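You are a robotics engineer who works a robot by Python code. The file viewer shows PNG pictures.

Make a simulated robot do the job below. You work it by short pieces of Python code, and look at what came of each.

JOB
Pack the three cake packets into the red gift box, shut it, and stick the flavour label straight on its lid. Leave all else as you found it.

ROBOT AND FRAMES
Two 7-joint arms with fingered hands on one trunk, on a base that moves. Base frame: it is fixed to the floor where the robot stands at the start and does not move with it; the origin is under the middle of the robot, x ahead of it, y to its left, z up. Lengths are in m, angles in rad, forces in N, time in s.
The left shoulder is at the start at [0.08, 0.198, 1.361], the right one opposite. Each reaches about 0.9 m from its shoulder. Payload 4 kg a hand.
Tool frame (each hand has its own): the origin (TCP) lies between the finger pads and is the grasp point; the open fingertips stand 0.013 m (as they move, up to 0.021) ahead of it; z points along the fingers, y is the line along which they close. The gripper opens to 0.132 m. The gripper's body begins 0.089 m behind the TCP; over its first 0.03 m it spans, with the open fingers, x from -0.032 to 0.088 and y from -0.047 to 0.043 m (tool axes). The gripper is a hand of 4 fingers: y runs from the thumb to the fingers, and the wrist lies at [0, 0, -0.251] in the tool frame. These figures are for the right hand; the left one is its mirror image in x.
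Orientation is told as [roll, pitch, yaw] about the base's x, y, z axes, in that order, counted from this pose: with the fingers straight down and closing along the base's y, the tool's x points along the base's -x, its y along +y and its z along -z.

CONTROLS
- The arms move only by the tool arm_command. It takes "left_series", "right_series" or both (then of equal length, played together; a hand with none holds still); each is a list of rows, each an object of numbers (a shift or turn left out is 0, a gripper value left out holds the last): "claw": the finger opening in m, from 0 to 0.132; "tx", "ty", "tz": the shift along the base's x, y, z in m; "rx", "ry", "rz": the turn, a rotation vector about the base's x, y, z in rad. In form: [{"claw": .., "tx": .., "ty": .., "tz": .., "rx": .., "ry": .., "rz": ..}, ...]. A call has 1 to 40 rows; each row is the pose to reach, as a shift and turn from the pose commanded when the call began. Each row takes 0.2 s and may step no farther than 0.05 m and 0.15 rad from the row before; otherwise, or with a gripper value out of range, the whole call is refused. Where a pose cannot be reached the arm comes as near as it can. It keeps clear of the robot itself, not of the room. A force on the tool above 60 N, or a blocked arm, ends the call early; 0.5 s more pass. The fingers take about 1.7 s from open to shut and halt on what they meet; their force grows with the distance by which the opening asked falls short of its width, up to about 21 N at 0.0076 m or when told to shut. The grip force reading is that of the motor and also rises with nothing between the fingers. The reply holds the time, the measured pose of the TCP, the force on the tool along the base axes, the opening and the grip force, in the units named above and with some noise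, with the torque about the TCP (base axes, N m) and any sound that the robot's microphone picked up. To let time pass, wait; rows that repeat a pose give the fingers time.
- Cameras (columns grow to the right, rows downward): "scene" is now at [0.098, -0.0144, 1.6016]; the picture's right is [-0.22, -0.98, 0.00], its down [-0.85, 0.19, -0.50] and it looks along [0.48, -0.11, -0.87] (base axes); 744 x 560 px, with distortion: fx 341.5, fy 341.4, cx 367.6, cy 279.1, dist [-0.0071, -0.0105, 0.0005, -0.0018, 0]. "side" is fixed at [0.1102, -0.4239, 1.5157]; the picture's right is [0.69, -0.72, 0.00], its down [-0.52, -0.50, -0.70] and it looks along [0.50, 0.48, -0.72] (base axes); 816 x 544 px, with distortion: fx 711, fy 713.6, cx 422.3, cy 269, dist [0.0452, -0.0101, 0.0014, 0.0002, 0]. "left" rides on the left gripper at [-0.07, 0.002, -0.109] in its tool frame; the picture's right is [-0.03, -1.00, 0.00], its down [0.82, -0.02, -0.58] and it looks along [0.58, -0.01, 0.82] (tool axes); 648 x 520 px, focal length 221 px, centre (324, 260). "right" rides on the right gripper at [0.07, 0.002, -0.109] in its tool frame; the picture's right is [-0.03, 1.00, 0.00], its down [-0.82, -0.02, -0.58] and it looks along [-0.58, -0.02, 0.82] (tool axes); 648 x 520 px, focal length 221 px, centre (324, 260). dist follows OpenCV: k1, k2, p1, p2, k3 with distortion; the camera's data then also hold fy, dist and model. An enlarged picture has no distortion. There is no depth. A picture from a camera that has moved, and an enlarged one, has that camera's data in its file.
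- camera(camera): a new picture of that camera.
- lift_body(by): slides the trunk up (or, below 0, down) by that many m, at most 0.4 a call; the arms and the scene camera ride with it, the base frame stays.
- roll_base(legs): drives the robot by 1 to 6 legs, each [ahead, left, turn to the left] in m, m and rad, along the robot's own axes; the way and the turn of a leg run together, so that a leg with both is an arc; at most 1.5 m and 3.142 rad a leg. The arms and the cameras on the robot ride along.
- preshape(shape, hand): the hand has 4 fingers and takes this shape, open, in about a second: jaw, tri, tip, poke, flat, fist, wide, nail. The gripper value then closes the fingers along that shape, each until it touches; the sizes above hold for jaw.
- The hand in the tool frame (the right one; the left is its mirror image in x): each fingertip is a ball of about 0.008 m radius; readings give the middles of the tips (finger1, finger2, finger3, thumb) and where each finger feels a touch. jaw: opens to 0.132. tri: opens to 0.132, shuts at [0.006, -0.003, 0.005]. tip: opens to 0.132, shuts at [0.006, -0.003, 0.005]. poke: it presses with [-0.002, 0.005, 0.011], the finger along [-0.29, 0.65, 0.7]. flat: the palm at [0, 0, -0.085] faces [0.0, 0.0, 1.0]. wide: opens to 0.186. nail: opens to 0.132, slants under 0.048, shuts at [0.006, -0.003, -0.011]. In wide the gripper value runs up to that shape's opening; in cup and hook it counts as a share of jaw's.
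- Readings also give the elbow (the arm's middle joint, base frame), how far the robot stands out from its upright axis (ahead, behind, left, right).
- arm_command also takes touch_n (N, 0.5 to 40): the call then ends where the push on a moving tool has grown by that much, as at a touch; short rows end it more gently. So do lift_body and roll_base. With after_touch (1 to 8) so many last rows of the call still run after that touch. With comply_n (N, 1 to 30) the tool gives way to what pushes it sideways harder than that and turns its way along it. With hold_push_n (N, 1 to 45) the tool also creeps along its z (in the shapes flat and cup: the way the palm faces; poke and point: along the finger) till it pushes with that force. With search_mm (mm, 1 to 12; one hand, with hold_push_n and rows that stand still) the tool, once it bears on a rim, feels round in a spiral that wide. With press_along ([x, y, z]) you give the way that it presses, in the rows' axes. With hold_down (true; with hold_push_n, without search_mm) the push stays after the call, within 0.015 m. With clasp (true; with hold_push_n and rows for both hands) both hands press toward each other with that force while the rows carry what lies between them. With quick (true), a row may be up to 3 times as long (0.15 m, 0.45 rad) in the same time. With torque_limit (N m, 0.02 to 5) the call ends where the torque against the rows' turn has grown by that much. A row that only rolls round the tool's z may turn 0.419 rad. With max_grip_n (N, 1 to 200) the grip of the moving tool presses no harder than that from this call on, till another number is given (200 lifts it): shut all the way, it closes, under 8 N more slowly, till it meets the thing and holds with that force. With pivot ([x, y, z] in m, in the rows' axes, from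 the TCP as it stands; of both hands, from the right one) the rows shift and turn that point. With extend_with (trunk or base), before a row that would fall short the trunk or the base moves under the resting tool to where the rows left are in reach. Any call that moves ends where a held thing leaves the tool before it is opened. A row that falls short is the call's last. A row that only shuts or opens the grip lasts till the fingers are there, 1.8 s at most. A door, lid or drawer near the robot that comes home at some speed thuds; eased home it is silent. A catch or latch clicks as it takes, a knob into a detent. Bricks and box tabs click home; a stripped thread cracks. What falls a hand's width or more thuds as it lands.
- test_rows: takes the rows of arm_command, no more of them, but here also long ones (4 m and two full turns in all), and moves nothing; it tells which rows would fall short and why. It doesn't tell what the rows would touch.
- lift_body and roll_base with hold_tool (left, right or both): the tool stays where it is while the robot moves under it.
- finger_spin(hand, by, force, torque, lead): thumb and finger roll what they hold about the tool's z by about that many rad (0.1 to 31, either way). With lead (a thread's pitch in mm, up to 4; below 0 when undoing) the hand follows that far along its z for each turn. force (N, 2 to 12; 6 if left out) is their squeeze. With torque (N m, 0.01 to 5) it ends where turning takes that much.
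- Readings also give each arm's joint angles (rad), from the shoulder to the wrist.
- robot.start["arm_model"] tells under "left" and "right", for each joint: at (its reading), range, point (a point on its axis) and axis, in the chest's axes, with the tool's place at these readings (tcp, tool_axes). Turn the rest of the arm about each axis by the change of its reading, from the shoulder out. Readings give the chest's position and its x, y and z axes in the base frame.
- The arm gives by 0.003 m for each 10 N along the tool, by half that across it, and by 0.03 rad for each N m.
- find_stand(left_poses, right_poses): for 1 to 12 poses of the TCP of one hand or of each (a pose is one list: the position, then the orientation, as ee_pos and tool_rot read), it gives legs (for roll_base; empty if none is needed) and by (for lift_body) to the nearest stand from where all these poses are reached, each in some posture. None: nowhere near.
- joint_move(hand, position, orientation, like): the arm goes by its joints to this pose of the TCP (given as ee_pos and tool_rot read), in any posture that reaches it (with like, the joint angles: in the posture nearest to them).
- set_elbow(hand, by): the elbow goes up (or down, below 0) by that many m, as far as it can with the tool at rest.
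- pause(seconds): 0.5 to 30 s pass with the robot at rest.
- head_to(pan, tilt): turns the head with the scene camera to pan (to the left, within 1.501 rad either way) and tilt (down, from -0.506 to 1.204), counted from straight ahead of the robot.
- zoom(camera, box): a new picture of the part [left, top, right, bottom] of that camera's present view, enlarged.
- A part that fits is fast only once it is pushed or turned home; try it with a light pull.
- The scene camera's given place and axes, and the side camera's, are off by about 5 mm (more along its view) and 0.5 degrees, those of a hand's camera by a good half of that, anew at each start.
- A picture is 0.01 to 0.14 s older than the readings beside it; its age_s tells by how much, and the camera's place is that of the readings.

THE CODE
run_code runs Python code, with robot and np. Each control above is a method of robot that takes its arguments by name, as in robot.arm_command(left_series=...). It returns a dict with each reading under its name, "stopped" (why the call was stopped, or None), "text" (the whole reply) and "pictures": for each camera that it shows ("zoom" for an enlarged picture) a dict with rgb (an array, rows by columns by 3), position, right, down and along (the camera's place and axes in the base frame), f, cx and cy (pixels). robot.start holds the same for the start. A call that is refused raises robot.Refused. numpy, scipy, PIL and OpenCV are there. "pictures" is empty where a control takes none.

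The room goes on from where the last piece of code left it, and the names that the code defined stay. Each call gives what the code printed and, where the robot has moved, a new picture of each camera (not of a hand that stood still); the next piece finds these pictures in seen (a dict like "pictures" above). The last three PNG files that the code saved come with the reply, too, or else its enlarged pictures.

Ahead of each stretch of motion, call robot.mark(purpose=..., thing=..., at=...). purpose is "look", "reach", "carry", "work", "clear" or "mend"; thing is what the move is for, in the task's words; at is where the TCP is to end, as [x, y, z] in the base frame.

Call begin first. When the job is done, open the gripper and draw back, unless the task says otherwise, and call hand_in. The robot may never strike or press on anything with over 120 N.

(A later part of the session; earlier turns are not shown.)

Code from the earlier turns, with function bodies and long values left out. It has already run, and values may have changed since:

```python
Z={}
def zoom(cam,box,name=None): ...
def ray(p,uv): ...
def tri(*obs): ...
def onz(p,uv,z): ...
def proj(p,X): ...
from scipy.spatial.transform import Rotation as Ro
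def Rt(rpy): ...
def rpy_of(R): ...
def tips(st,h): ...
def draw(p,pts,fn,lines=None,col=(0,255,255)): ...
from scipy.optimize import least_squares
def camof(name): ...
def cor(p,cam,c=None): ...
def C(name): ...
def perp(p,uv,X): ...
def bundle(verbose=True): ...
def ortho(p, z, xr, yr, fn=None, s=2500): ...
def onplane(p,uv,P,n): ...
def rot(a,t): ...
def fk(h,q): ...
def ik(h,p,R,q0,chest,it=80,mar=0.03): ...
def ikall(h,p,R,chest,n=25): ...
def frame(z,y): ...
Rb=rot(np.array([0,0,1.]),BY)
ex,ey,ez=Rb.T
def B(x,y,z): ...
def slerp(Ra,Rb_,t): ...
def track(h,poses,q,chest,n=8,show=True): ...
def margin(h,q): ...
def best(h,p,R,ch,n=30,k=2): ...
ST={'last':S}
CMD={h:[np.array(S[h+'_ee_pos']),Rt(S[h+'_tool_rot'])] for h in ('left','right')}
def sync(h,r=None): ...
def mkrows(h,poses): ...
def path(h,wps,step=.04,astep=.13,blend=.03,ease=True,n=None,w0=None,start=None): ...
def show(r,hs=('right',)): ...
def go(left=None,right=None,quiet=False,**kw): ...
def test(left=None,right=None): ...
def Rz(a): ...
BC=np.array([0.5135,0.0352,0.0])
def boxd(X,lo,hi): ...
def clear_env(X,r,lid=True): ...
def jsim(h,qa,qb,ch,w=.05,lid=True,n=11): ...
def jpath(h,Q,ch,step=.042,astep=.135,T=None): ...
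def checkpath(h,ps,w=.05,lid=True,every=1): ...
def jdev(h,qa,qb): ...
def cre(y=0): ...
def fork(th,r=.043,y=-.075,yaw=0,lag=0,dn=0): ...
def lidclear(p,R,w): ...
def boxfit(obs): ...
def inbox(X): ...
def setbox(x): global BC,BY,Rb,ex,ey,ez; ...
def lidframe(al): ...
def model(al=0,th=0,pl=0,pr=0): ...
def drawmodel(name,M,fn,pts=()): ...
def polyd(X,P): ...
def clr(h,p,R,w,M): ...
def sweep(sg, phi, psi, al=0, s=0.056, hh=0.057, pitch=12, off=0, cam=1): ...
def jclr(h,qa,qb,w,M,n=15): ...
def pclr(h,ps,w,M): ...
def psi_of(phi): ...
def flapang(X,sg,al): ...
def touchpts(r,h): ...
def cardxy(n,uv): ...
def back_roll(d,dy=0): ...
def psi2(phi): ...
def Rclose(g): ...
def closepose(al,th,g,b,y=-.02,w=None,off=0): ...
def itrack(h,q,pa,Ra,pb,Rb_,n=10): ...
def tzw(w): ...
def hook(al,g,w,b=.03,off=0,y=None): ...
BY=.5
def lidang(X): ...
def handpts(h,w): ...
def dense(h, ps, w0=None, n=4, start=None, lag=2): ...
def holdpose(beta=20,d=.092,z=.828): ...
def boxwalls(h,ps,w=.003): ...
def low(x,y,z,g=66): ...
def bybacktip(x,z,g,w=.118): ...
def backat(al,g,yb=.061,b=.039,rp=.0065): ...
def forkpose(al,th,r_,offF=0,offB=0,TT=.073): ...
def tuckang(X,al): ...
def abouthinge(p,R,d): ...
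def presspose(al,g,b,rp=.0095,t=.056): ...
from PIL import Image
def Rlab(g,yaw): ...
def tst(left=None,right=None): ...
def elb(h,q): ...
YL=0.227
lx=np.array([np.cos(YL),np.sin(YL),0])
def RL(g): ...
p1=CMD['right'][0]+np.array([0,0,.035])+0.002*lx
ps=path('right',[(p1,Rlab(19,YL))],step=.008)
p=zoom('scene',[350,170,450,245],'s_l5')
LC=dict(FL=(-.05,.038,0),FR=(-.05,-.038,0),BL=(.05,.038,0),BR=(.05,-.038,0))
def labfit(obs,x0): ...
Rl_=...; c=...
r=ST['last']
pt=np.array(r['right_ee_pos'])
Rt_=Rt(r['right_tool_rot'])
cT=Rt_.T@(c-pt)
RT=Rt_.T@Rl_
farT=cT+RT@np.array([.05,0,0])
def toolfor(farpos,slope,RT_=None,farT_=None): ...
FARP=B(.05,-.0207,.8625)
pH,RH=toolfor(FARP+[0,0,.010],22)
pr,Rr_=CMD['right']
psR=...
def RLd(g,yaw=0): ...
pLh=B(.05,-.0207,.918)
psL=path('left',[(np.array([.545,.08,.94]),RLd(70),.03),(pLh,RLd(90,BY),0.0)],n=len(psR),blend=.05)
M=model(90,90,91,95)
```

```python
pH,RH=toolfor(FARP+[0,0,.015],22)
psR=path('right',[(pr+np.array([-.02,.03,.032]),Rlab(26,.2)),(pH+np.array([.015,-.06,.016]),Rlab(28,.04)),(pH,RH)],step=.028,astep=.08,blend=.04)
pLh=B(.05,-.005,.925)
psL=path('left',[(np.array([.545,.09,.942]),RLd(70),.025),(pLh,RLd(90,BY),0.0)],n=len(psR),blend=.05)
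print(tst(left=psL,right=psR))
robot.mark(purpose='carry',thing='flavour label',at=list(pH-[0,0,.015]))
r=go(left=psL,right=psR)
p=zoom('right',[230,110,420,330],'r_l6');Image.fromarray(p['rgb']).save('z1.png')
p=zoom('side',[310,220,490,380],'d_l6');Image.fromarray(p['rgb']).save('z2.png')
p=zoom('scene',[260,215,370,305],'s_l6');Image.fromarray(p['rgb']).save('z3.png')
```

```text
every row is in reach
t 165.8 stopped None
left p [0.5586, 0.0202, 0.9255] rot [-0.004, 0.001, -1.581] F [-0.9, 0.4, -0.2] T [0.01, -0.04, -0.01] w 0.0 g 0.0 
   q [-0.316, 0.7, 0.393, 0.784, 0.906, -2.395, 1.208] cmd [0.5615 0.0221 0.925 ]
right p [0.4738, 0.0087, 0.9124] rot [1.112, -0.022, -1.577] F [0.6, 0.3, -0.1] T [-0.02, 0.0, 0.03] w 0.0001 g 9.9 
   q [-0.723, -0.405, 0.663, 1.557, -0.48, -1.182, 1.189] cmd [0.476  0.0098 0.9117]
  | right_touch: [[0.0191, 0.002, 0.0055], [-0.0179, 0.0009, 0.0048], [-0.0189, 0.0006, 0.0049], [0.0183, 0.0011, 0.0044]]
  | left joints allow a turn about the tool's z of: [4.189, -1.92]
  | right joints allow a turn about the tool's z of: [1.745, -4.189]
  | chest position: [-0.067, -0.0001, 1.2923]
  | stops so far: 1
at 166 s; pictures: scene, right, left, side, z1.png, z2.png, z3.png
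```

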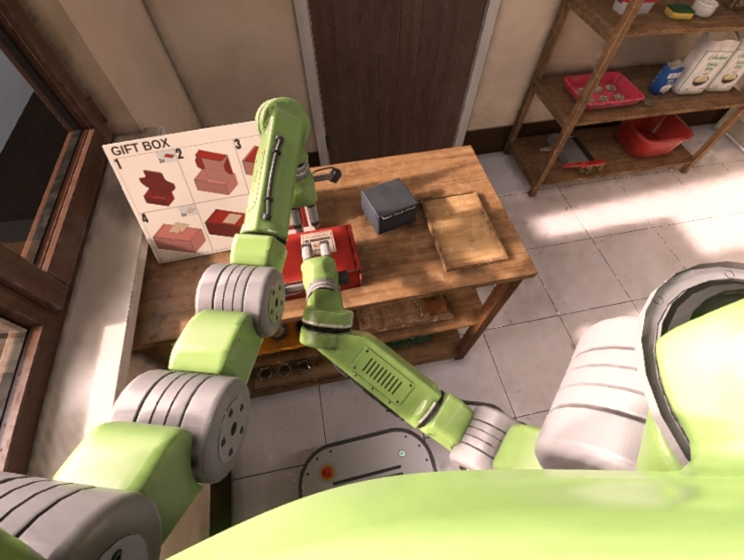

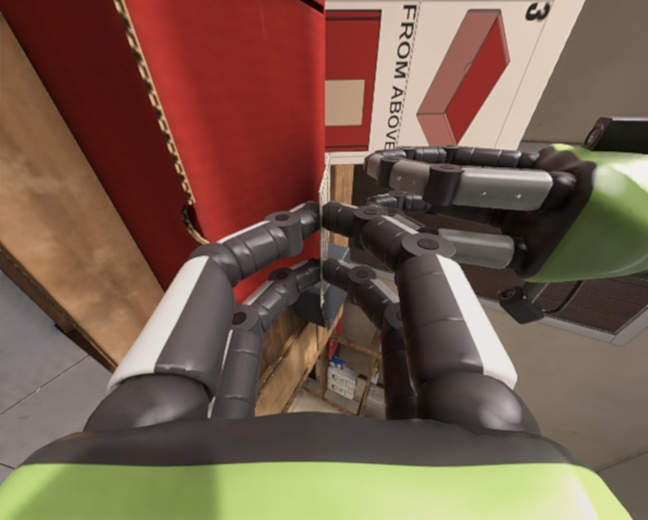

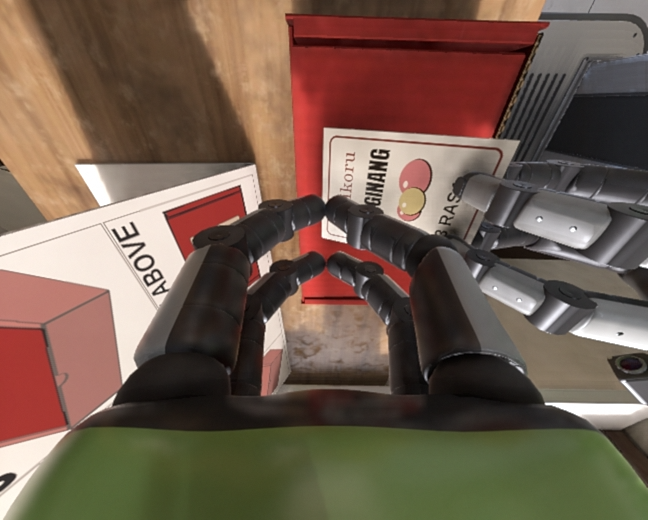

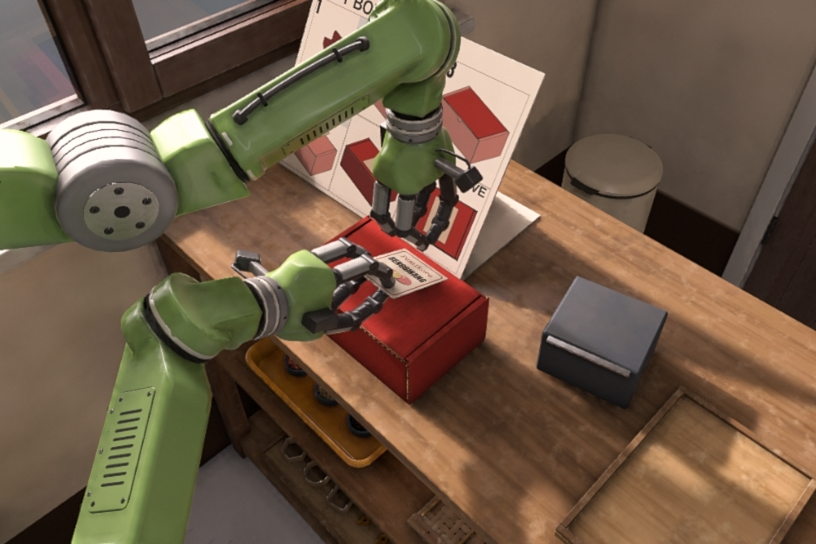

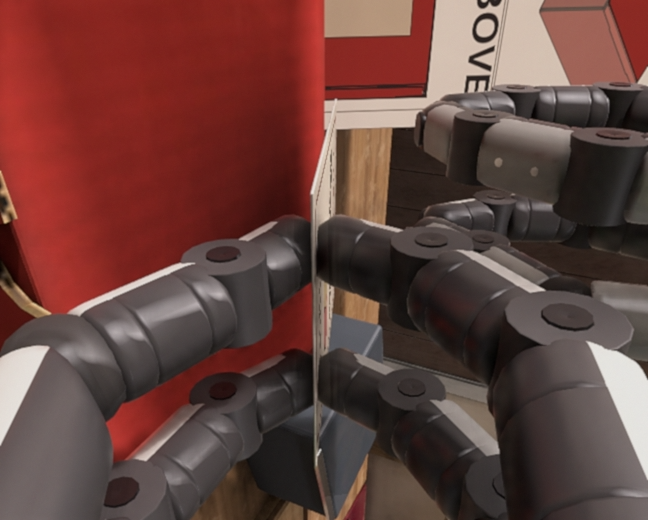

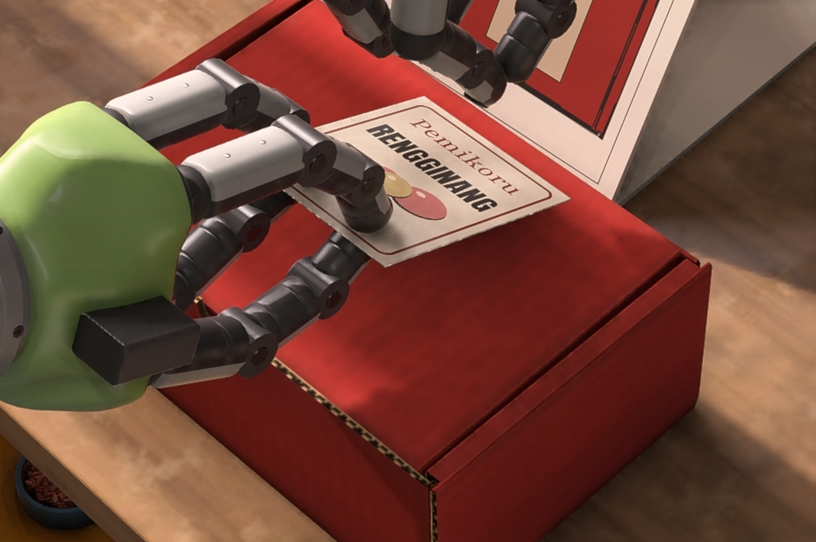

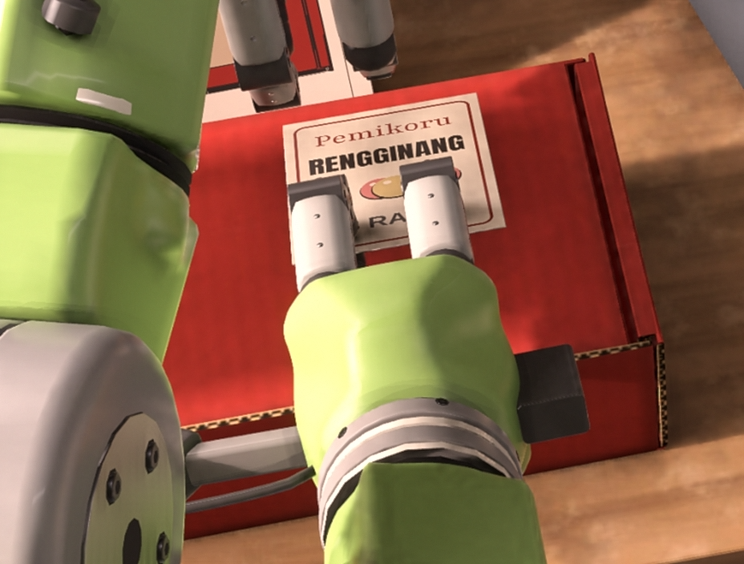

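```python
c,Rl_=labfit([('r_l6',(311,196),'FL'),('r_l6',(316,468),'FR'),('r_l6',(336,99),'BL'),
 ('d_l6',(426,96),'BL'),('d_l6',(570,199),'BR'),('d_l6',(385,267),'FR'),
 ('s_l6',(283,125),'BL'),('s_l6',(477,93),'BR'),('s_l6',(506,226),'FR'),('s_l6',(292,264),'FL')],[.51,0,.9,0,.4,0])
r=ST['last'];pt=np.array(r['right_ee_pos']);Rt_=Rt(r['right_tool_rot'])
cT=Rt_.T@(c-pt);RT=Rt_.T@Rl_;farT=cT+RT@np.array([.05,0,0]);print(np.round(cT,4));print(np.round(RT,3))
for k in LC: print(k,np.round(c+Rl_@np.array(LC[k]),4),np.round(Rb.T@(c+Rl_@np.array(LC[k])-BC),4))
print('BRt',tri((C('d_l6'),(711,263)),(C('s_l6'),(592,52))),'FRt',tri((C('d_l6'),(437,490)),(C('s_l6'),(664,341))))
print('BL',tri((C('d_l6'),(426,96)),(C('s_l6'),(283,125))),'BR',tri((C('d_l6'),(570,199)),(C('s_l6'),(477,93))),'FR',tri((C('d_l6'),(385,267)),(C('s_l6'),(506,226))))
print(np.round(tips(r,'left'),4))
draw(C('d_l6'),list(tips(r,'left'))+[B(a,-.0207+b,.862) for a in(-.05,.05) for b in (-.038,.038)],'z1.png')
```

```text
label c [0.514  0.0055 0.8973] yaw,pitch,roll [-0.008  0.398  0.008] rms 0.00032
[-0.0027  0.0042  0.0428]
[[ 0.006  1.    -0.029]
 [ 0.061  0.029  0.998]
 [ 0.998 -0.008 -0.061]]
FL [0.4684 0.0438 0.9169] [-0.0433  0.016   0.9169]
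FR [ 0.4675 -0.0322  0.9164] [-0.0435 -0.06    0.9164]
BL [0.5605 0.0431 0.8782] [0.0489 0.016  0.8782]
BR [ 0.5597 -0.0329  0.8776] [ 0.0486 -0.06    0.8776]
BRt (array([ 0.5811, -0.0819,  0.8632]), [0.0001, 0.0001]) FRt (array([ 0.4404, -0.0818,  0.8646]), [0.0002, 0.0002])
BL (array([0.5613, 0.043 , 0.8771]), [0.0003, 0.0003]) BR (array([ 0.559 , -0.0328,  0.878 ]), [0.0001, 0.0001]) FR (array([ 0.4681, -0.0319,  0.9152]), [0.0003, 0.0003])
[[0.5664 0.0019 0.9197]
 [0.5664 0.0379 0.9204]
 [0.5501 0.0388 0.9204]
 [0.5524 0.0027 0.9198]]
at 166 s; pictures: z1.png
```

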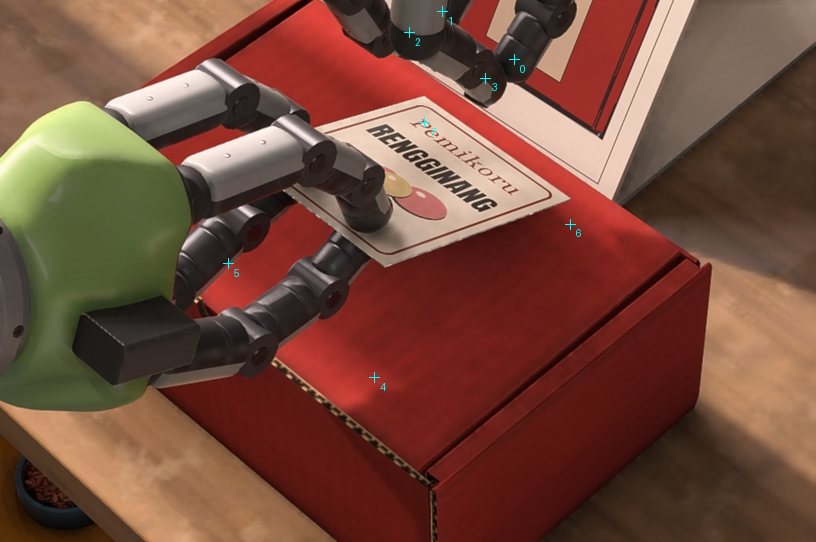

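```python
pr,Rr_=CMD['right']
pa=pr+np.array([.0012,.0013,-.015])
pin=pa+.005*Rr_[:,2]+np.array([-.0015,0,-.0038])
Rb2=rot(ey,np.radians(4))@Rr_;pb=pin-.005*Rb2[:,2]
psR=[(pr+(pa-pr)*t,Rr_,None) for t in (.25,.55,.8,1)]+[(pa+(pb-pa)*t,slerp(Rr_,Rb2,t),None) for t in (.5,1)]
pLt=np.array([.5640,.0080,.890])
psL=path('left',[(pLt+[0,.003,.015],None),(pLt,None)],n=6)
print(tst(left=psL,right=psR))
robot.mark(purpose='carry',thing='flavour label',at=list(pb))
r=go(left=psL,right=psR,touch_n=3)
print(np.round(tips(r,'left'),4))
p=zoom('right',[200,110,420,330],'r_l7');Image.fromarray(p['rgb']).save('z1.png')
p=zoom('side',[310,220,490,380],'d_l7');Image.fromarray(p['rgb']).save('z2.png')
p=zoom('scene',[260,215,370,305],'s_l7');Image.fromarray(p['rgb']).save('z3.png')
```

```text
every row is in reach
t 167.8 stopped None
left p [0.5646, 0.0084, 0.8889] rot [-0.002, -0.001, -1.581] F [0.4, 0.1, -0.5] T [0.0, 0.0, 0.01] w 0.0 g 8.8 
   q [-0.333, 0.766, 0.265, 0.742, 0.785, -2.213, 1.105] cmd [0.564 0.008 0.89 ]
right p [0.4749, 0.0119, 0.8934] rot [1.041, -0.026, -1.575] F [-0.3, 0.0, 0.2] T [0.01, -0.1, -0.03] w 0.0001 g 10.0 
   q [-0.712, -0.382, 0.67, 1.515, -0.403, -1.218, 1.164] cmd [0.4759 0.0111 0.8932]
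  | right_touch: [[0.0186, 0.0027, 0.0058], [-0.0176, 0.0012, 0.0064], [-0.0184, 0.0004, 0.0042], [0.0175, 0.0013, 0.0038]]
  | left joints allow a turn about the tool's z of: [4.014, -1.92]
  | right joints allow a turn about the tool's z of: [1.745, -4.189]
  | chest position: [-0.0669, 0.0, 1.2923]
  | stops so far: 1
[[ 0.5703 -0.0096  0.8836]
 [ 0.5686  0.0257  0.8837]
 [ 0.5578  0.0265  0.8845]
 [ 0.5596 -0.0099  0.8834]]
at 168 s; pictures: scene, right, left, side, z1.png, z2.png, z3.png
```

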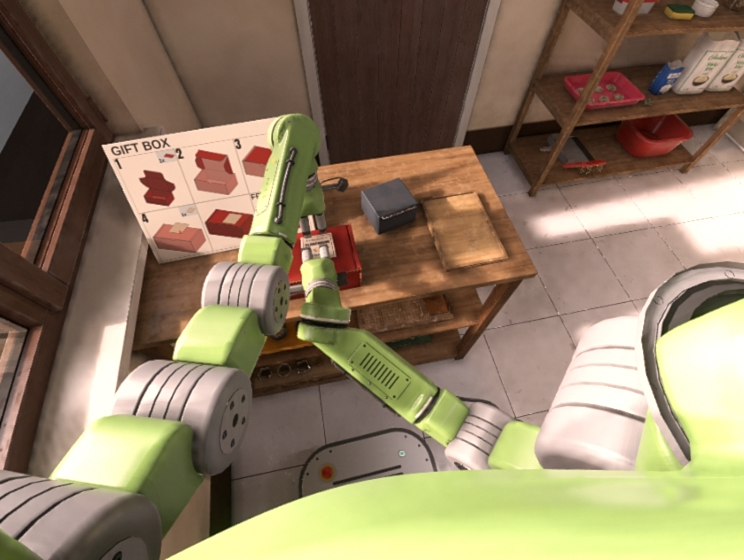

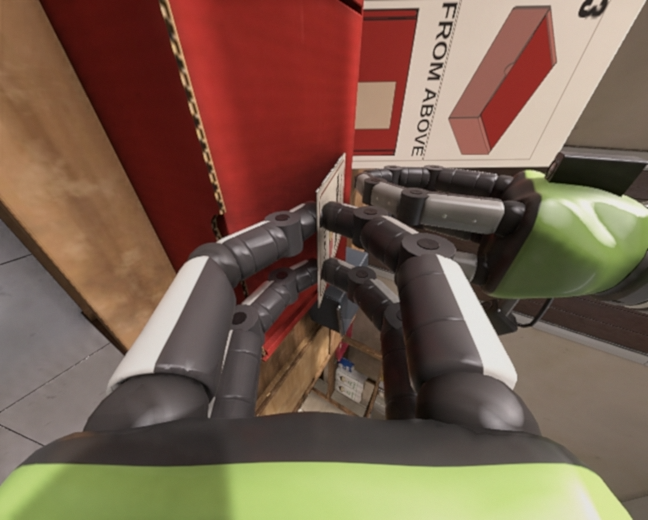

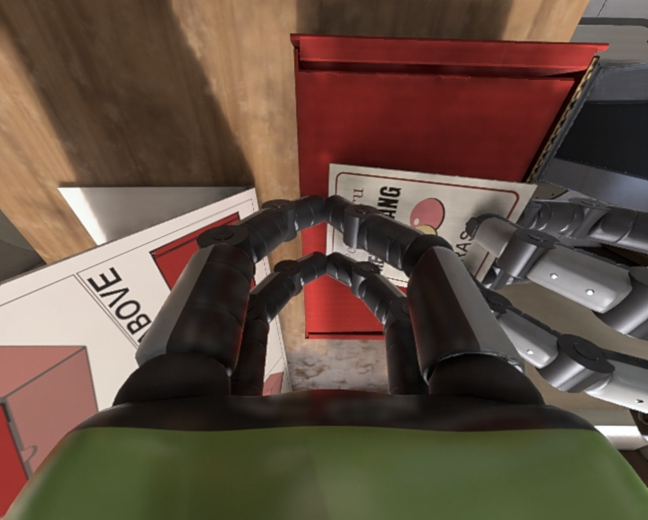

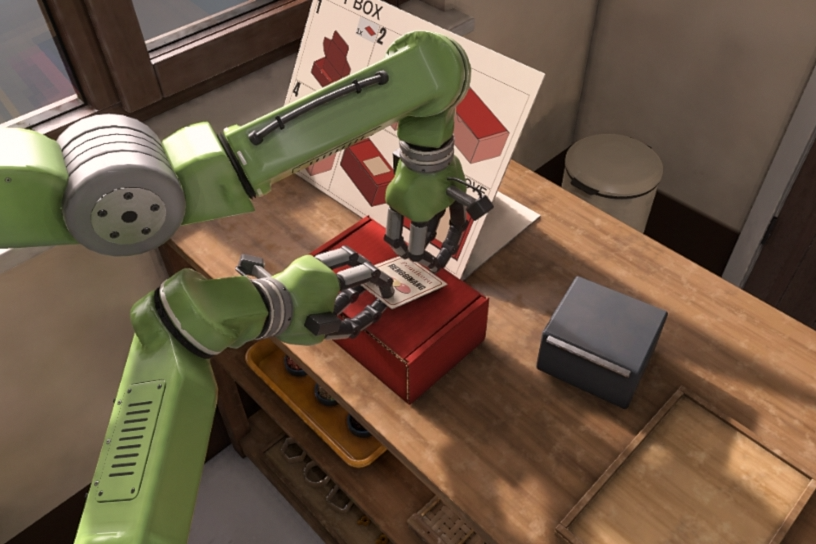

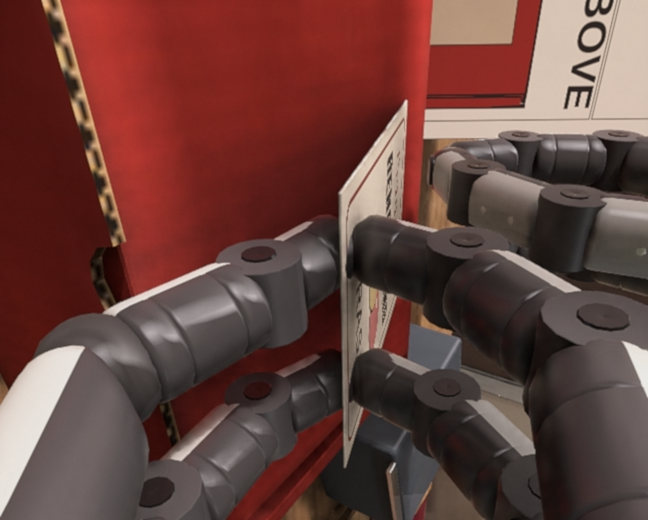

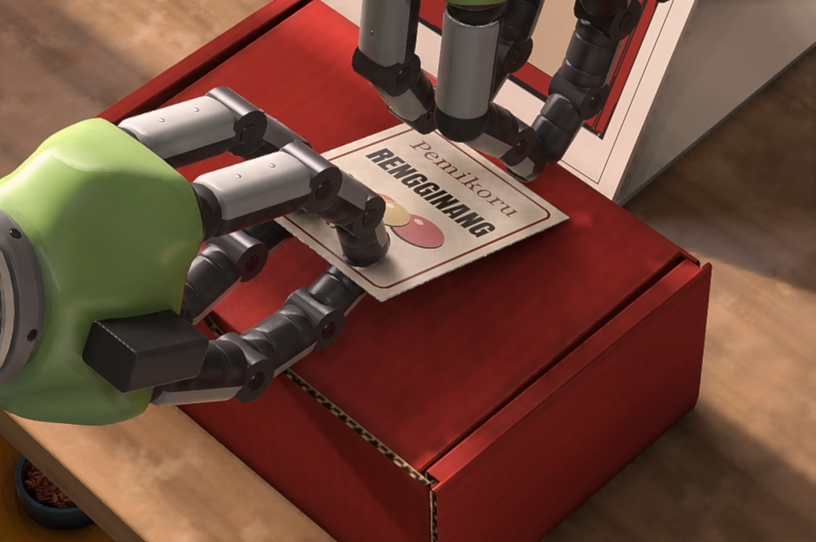

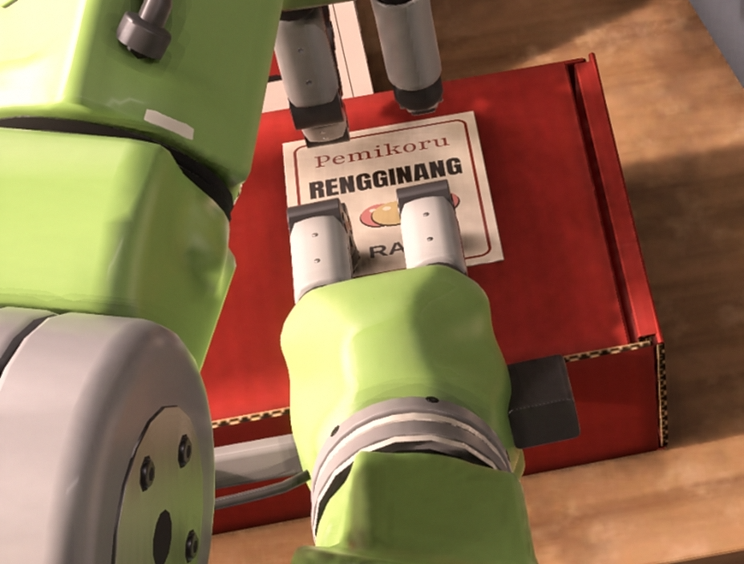

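```python
c,Rl_=labfit([('r_l7',(339,193),'FL'),('r_l7',(346,466),'FR'),('r_l7',(406,100),'BL'),
 ('d_l7',(569,218),'BR'),('d_l7',(381,301),'FR'),
 ('s_l7',(283,143),'BL'),('s_l7',(473,111),'BR'),('s_l7',(503,261),'FR'),('s_l7',(294,299),'FL')],[.51,0,.9,0,.4,0])
for k in LC: print(k,np.round(c+Rl_@np.array(LC[k]),4),np.round(Rb.T@(c+Rl_@np.array(LC[k])-BC),4))
r=ST['last']
print(clr('right',np.array(r['right_ee_pos']),Rt(r['right_tool_rot']),0,M))
```

```text
label c [0.5153 0.0084 0.8803] yaw,pitch,roll [-0.012  0.331  0.003] rms 0.00056
FL [0.4686 0.047  0.8967] [-0.0431  0.0192  0.8967]
FR [ 0.4676 -0.029   0.8964] [-0.0435 -0.0568  0.8964]
BL [0.5631 0.0459 0.8641] [0.0515 0.0188 0.8641]
BR [ 0.5621 -0.0301  0.8639] [ 0.0511 -0.0572  0.8639]
{'table': 0.085, 'box': 0.005, 'disp': 0.165, 'card': 0.164, 'sill': 0.366, 'lid': 0.004, 'tuck': 0.004, 'L': 0.086, 'R': 0.054}
at 168 s; pictures: none, as the robot has not moved
```

```python
pl,Rl=CMD['left']
pt=pl+np.array([-.005,0,-.003])
robot.mark(purpose='work',thing='flavour label',at=list(pt-[0,0,.004]))
r=go(left=[(pt,Rl,None)]*6,hold_push_n=3,hold_down=True)
show(r,('right',))
print(np.round(touchpts(r,'left'),4))
p=zoom('right',[200,110,420,330],'r_l8');Image.fromarray(p['rgb']).save('z1.png')
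p=zoom('side',[310,220,490,380],'d_l8');Image.fromarray(p['rgb']).save('z2.png')
p=zoom('scene',[260,215,370,305],'s_l8');Image.fromarray(p['rgb']).save('z3.png')
```

```text
t 169.3 stopped None
left p [0.5595, 0.0081, 0.8806] rot [0.001, -0.001, -1.582] F [0.0, -0.2, 2.4] T [-0.05, 0.0, 0.0] w 0.0 g 8.6 
   q [-0.337, 0.737, 0.271, 0.761, 0.778, -2.201, 1.101] cmd [0.5595 0.0081 0.8806]
  | left_mean force: [0.25, -0.27, 0.31]
  | left_still pressing with: 3
  | right_mean force: [0.13, -0.13, 0.72]
  | right_touch: [[0.0193, 0.0022, 0.0056], [-0.0179, 0.0014, 0.006], [-0.0189, 0.0004, 0.0043], [0.0182, 0.0015, 0.0042]]
  | left joints allow a turn about the tool's z of: [4.014, -1.92]
  | chest position: [-0.0673, 0.0, 1.2924]
  | stops so far: 1
t 169.3 stopped None
right p [0.4747, 0.0119, 0.8935] rot [1.041, -0.026, -1.575] F [0.1, 0.4, 0.8] T [0.03, -0.06, -0.03] w 0.0001 g 10.3 
   q [-0.712, -0.382, 0.67, 1.513, -0.403, -1.218, 1.166] cmd [0.4759 0.0111 0.8932]
  | left_mean force: [0.25, -0.27, 0.31]
  | left_still pressing with: 3
  | right_mean force: [0.13, -0.13, 0.72]
  | right_touch: [[0.0193, 0.0022, 0.0056], [-0.0179, 0.0014, 0.006], [-0.0189, 0.0004, 0.0043], [0.0182, 0.0015, 0.0042]]
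  | left joints allow a turn about the tool's z of: [4.014, -1.92]
  | chest position: [-0.0673, 0.0, 1.2924]
  | stops so far: 1
[]
at 169 s; pictures: scene, left, side, z1.png, z2.png, z3.png
```

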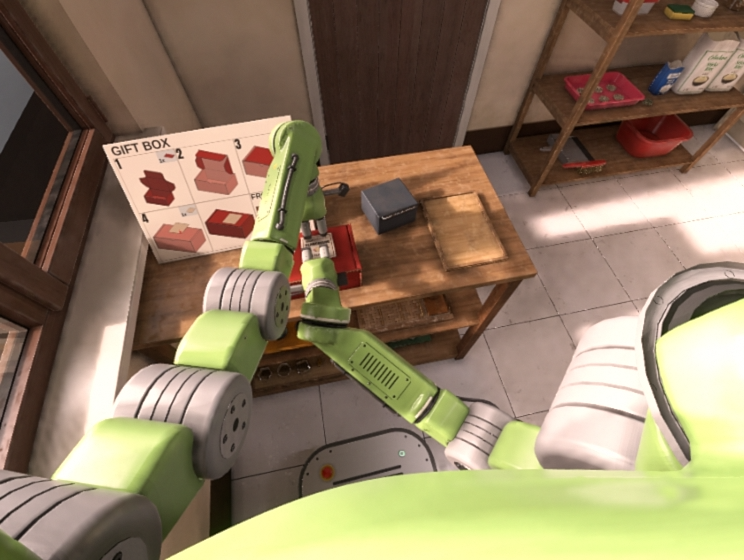

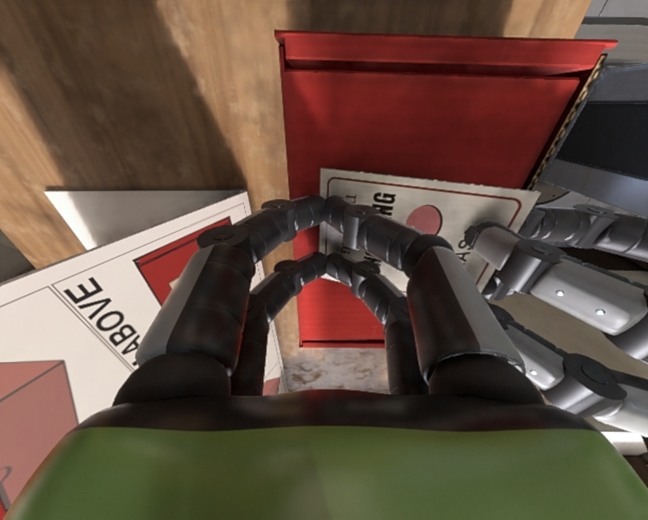

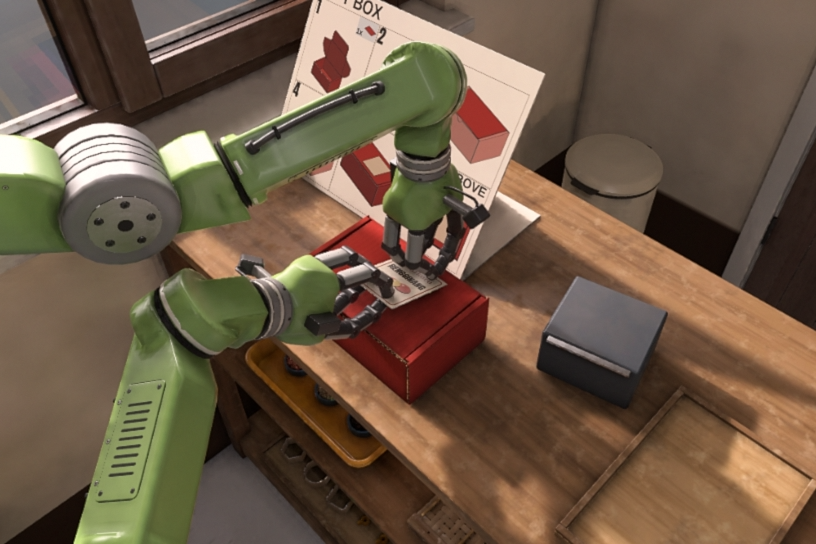

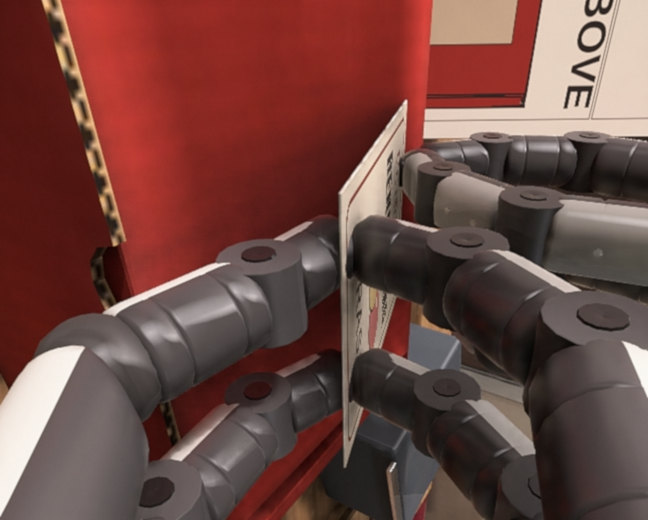

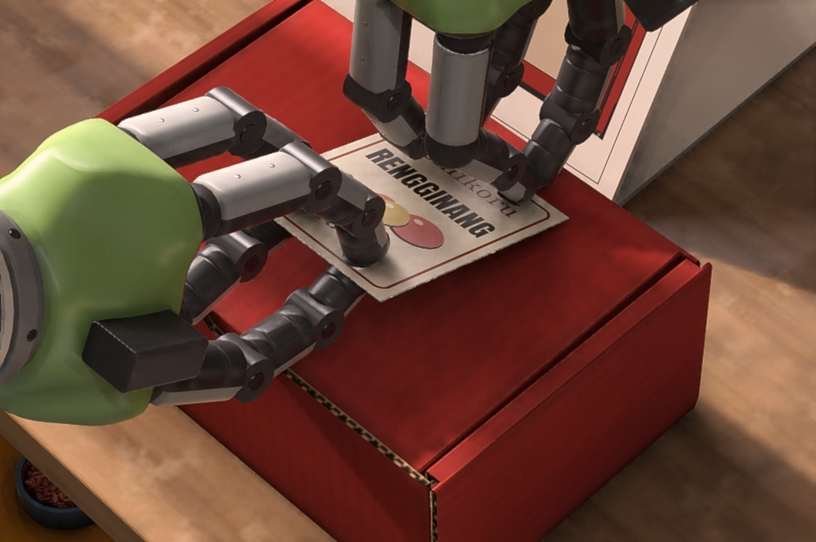

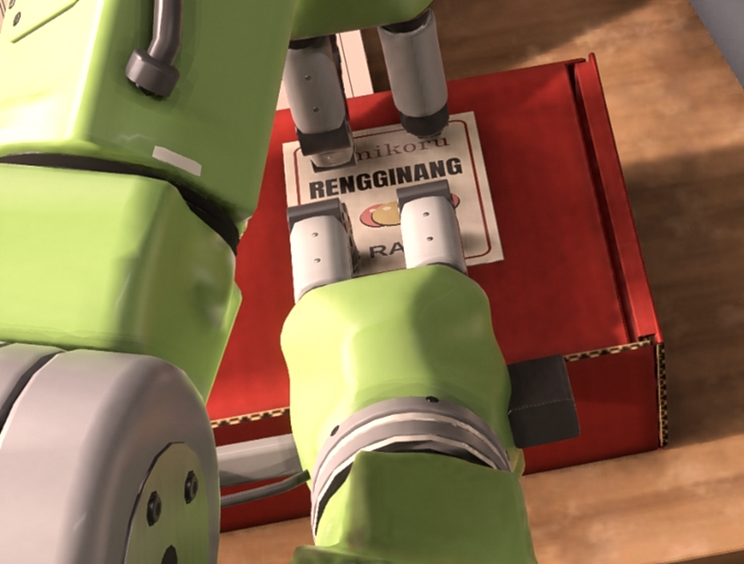

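```python
pr,Rr_=CMD['right']
p1=pr+.003*Rr_[:,1]
ps=[(p1,Rr_,.012)]*3+[(p1-d*ex,Rr_,.012) for d in (.004,.009,.015,.022,.030,.038,.042)]
print(tst(right=ps))
robot.mark(purpose='clear',thing='flavour label',at=list(ps[-1][0]))
r=go(right=ps)
show(r,('left',))
p=zoom('right',[200,110,420,330],'r_l9');Image.fromarray(p['rgb']).save('z1.png')
p=zoom('side',[310,220,490,380],'d_l9');Image.fromarray(p['rgb']).save('z2.png')
p=zoom('scene',[260,215,370,305],'s_l9');Image.fromarray(p['rgb']).save('z3.png')
```

```text
every row is in reach
t 172.0 stopped None
right p [0.4337, 0.0113, 0.8977] rot [1.041, -0.028, -1.575] F [-0.3, -0.6, 0.3] T [0.02, 0.02, 0.03] w 0.0134 g 0.1 
   q [-0.798, -0.483, 0.686, 1.606, -0.426, -1.297, 1.255] cmd [0.4354 0.0115 0.8958]
  | left_still pressing with: 3
  | right joints allow a turn about the tool's z of: [1.745, -4.363]
  | chest position: [-0.0686, 0.0001, 1.2931]
  | stops so far: 1
t 172.0 stopped None
left p [0.5593, 0.0079, 0.8779] rot [0.001, 0.0, -1.582] F [-0.6, 0.8, 3.5] T [-0.01, 0.01, -0.01] w 0.0 g 8.8 
   q [-0.339, 0.74, 0.262, 0.757, 0.77, -2.187, 1.093] cmd [0.5595 0.0081 0.8806]
  | left_still pressing with: 3
  | right joints allow a turn about the tool's z of: [1.745, -4.363]
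  | chest position: [-0.0686, 0.0001, 1.2931]
  | stops so far: 1
at 172 s; pictures: scene, right, left, side, z1.png, z2.png, z3.png
```

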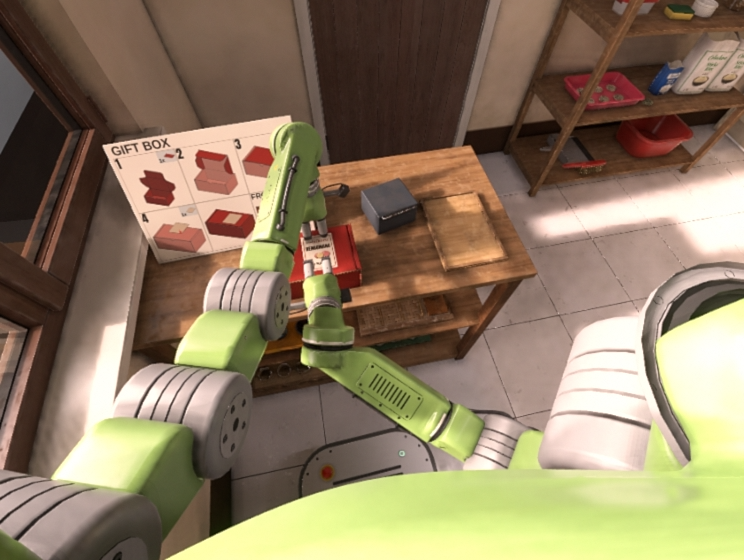

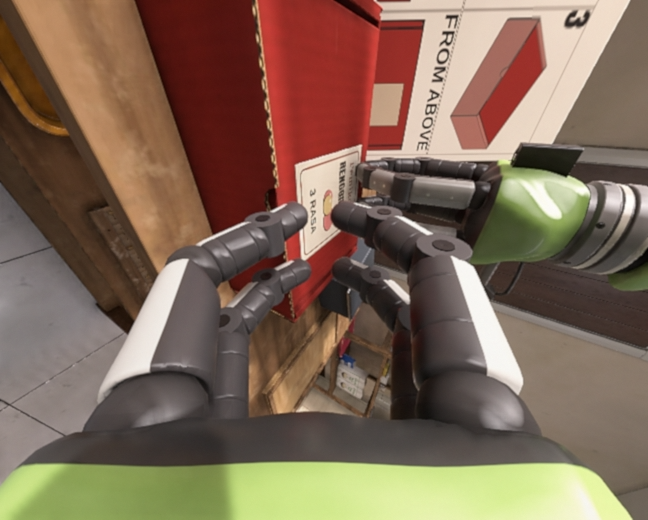

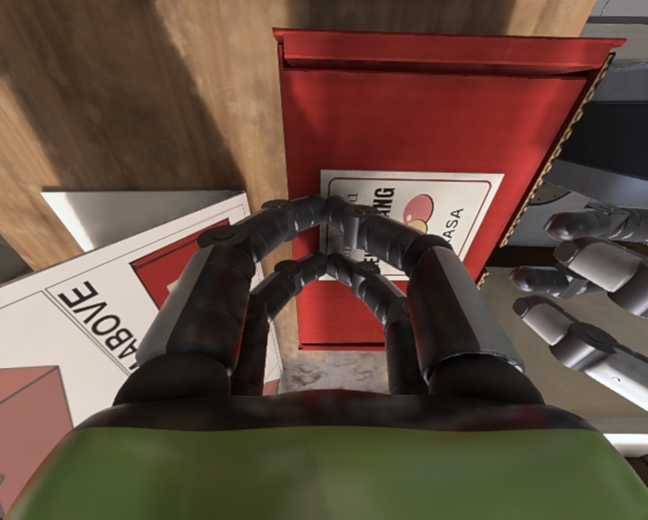

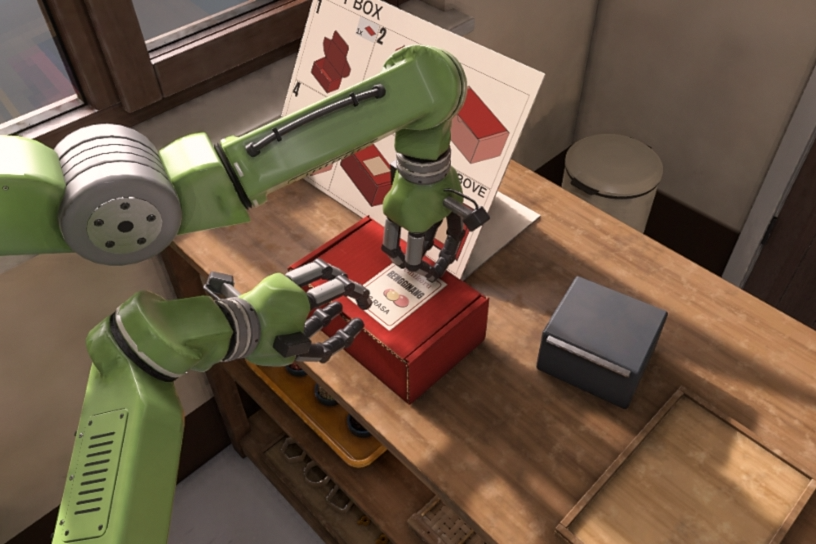

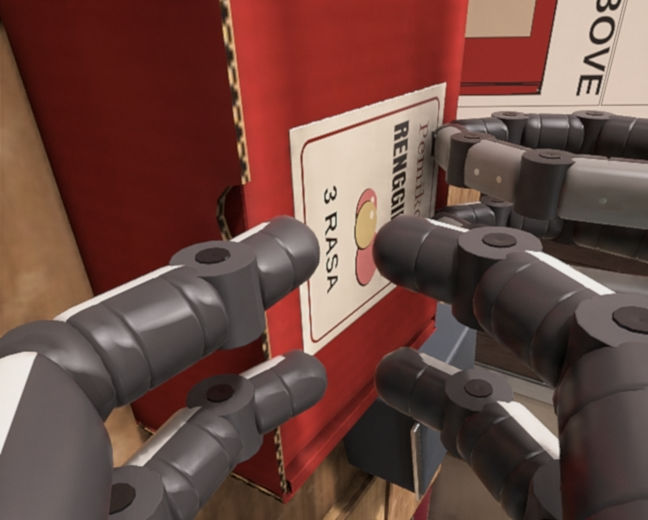

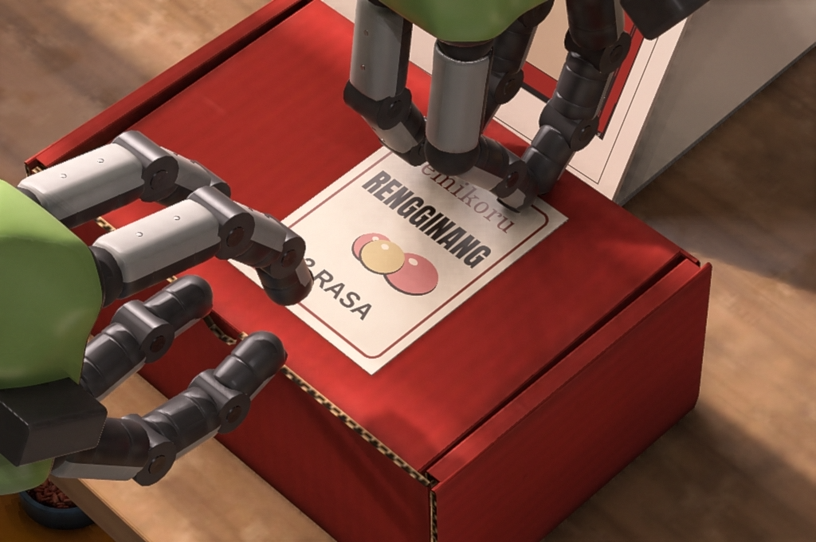

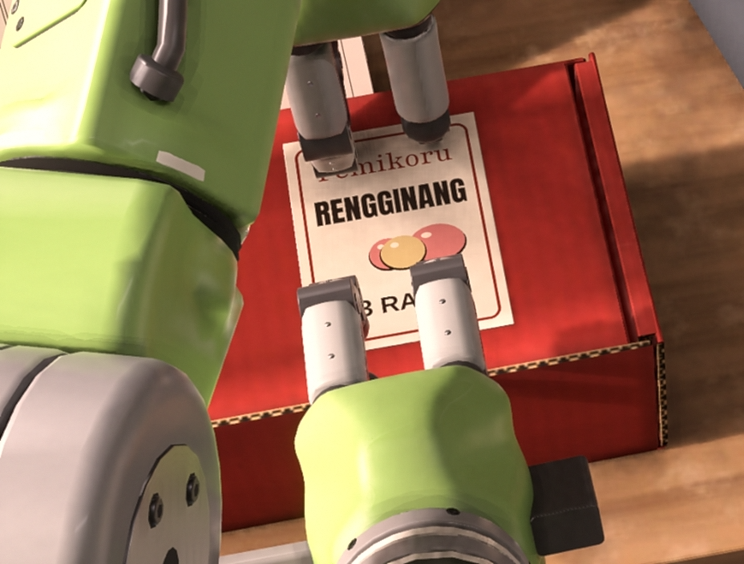

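```python
c,Rl_=labfit([('r_l9',(289,129),'FL'),('r_l9',(446,82),'BL'),
 ('d_l9',(569,218),'BR'),('d_l9',(372,375),'FR'),
 ('s_l9',(283,143),'BL'),('s_l9',(473,112),'BR'),('s_l9',(514,324),'FR')],[.51,0,.86,0,0,0])
for k in LC: print(k,np.round(c+Rl_@np.array(LC[k]),4),np.round(Rb.T@(c+Rl_@np.array(LC[k])-BC),4))
pr,Rr_=CMD['right']
pE=np.array([.45,-.23,1.0])
ps=path('right',[(pr+np.array([-.005,-.03,.035]),Rlab(33,0),.02),(pE,Rlab(52,0),.10)],step=.04,blend=.05)
ch=np.array(ST['last']['chest position']);qq=np.array(ST['last']['right_joint angles'])
for p_,R_,c_ in ps:
    qq,e=ik('right',p_,R_,qq,ch);print(np.round(p_,3),round(c_,3),np.round(qq,2),min(clr('right',p_,R_,c_,M).values()))
t_=tst(right=ps);print(t_)
if t_.startswith('every'):
    robot.mark(purpose='clear',thing='flavour label',at=list(pE))
    r=go(right=ps);show(r,('left',))
    p=zoom('side',[275,205,500,405],'d_l10');Image.fromarray(p['rgb']).save('z2.png')
```

```text
label c [0.5124 0.0087 0.8626] yaw,pitch,roll [-0.014 -0.027  0.016] rms 0.00038
FL [0.463  0.0474 0.8619] [-0.0487  0.0195  0.8619]
FR [ 0.4619 -0.0286  0.8606] [-0.0491 -0.0565  0.8606]
BL [0.5629 0.046  0.8646] [0.0513 0.0189 0.8646]
BR [ 0.5619 -0.03    0.8634] [ 0.0508 -0.0571  0.8634]
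[ 0.433 -0.004  0.914] 0.017 [-0.75 -0.53  0.73  1.67 -0.34 -1.32  1.18] 0.025
[ 0.432 -0.035  0.936] 0.026 [-0.65 -0.61  0.8   1.76 -0.18 -1.37  1.05] 0.044
[ 0.435 -0.072  0.948] 0.04 [-0.5  -0.65  0.86  1.81 -0.01 -1.43  0.89] 0.052
[ 0.439 -0.11   0.961] 0.055 [-0.35 -0.68  0.93  1.83  0.17 -1.51  0.76] 0.06
[ 0.442 -0.147  0.973] 0.069 [-0.2  -0.68  1.    1.82  0.34 -1.63  0.65] 0.082
[ 0.446 -0.185  0.985] 0.083 [-0.05 -0.66  1.08  1.78  0.51 -1.77  0.58] 0.113
[ 0.449 -0.215  0.995] 0.094 [ 0.06 -0.62  1.15  1.71  0.64 -1.88  0.55] 0.141
[ 0.45 -0.23  1.  ] 0.1 [ 0.11 -0.6   1.18  1.67  0.7  -1.94  0.54] 0.155
every row is in reach
t 174.6 stopped None
right p [0.4495, -0.2307, 1.0004] rot [0.665, -0.001, -1.568] F [-0.4, 0.4, -0.8] T [0.03, -0.03, 0.0] w 0.0974 g 0.2 
   q [0.12, -0.606, 1.182, 1.686, 0.709, -1.951, 0.545] cmd [ 0.45 -0.23  1.  ]
  | left_still pressing with: 3
  | right joints allow a turn about the tool's z of: [1.92, -3.665]
  | chest position: [-0.0676, -0.0017, 1.2911]
  | stops so far: 1
t 174.6 stopped None
left p [0.5592, 0.0081, 0.8779] rot [-0.001, 0.0, -1.58] F [-0.7, 0.9, 3.1] T [0.04, 0.0, -0.01] w 0.0 g 9.5 
   q [-0.337, 0.735, 0.271, 0.759, 0.775, -2.197, 1.098] cmd [0.5595 0.0081 0.8806]
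  | left_still pressing with: 3
  | right joints allow a turn about the tool's z of: [1.92, -3.665]
  | chest position: [-0.0676, -0.0017, 1.2911]
  | stops so far: 1
at 175 s; pictures: scene, right, side, z2.png
```

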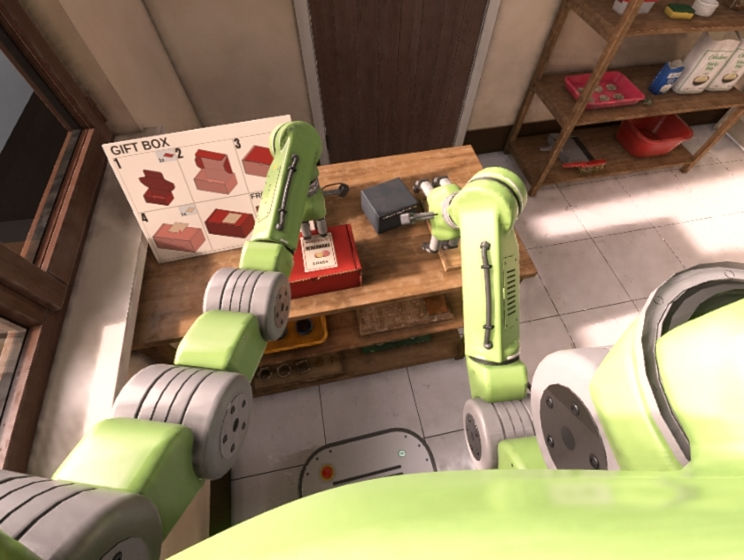

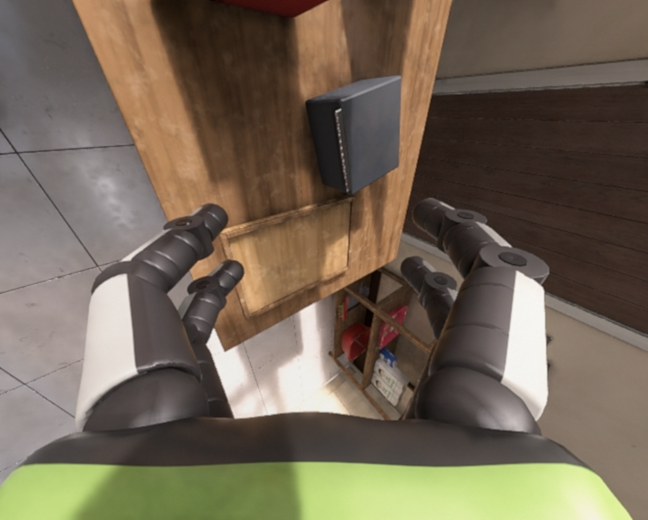

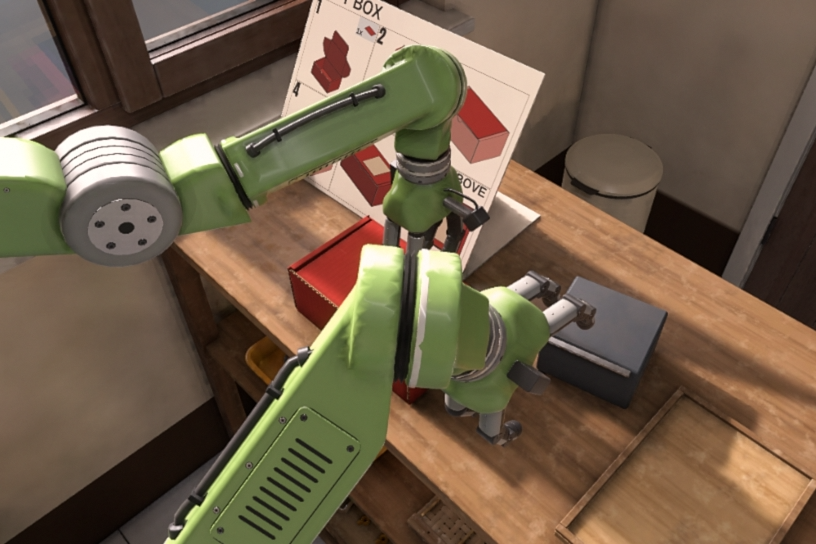

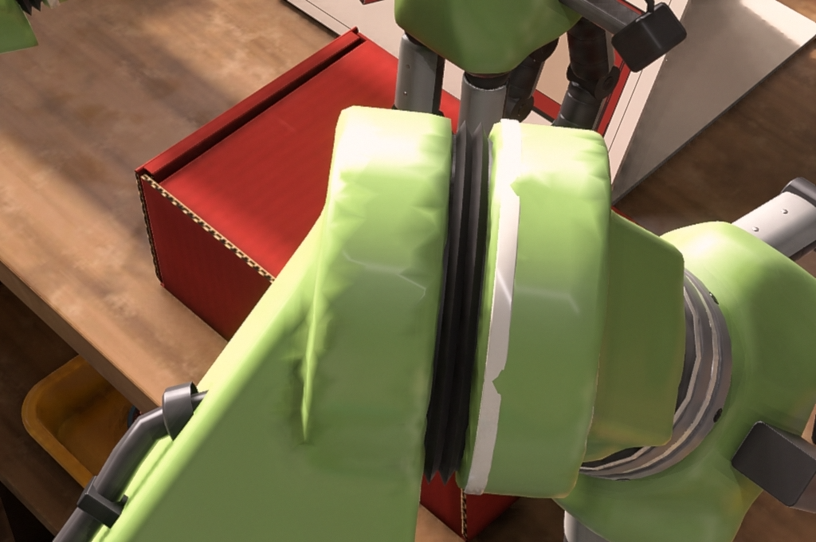

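```python
p=zoom('scene',[260,215,370,305],'s_m0')
sync('left');pl,Rl=CMD['left']
LCN=np.array([0.5124,0.0087,0]);
pt=pl+np.array([-.010,.007,0])
robot.mark(purpose='work',thing='flavour label',at=list(pt))
ps=[(pl,Rl,None)]*3+[(pl+(pt-pl)*t,Rl,None) for t in (.25,.6,1)]
r=go(left=ps,hold_push_n=6,hold_down=True)
p=zoom('scene',[260,215,370,305],'s_m1')
a=np.array(Z['s_m0']['rgb']).astype(float);b=np.array(Z['s_m1']['rgb']).astype(float)
draw(C('s_m1'),[c+Rl_@np.array(LC[k]) for k in LC]+[np.array([0.5811,-0.0819,0.8632]),np.array([0.4404,-0.0818,0.8646])],'z1.png')
```

```text
t 176.3 stopped None
left p [0.5494, 0.0124, 0.8778] rot [0.005, -0.003, -1.579] F [-0.3, -1.6, 5.2] T [-0.02, -0.03, 0.05] w 0.0 g 9.6 
   q [-0.332, 0.661, 0.325, 0.812, 0.808, -2.244, 1.124] cmd [0.5494 0.0124 0.8778]
  | left_still pressing with: 6
  | left joints allow a turn about the tool's z of: [4.189, -1.92]
  | chest position: [-0.0678, -0.0022, 1.2911]
  | stops so far: 1
at 176 s; pictures: scene, left, side, z1.png
```

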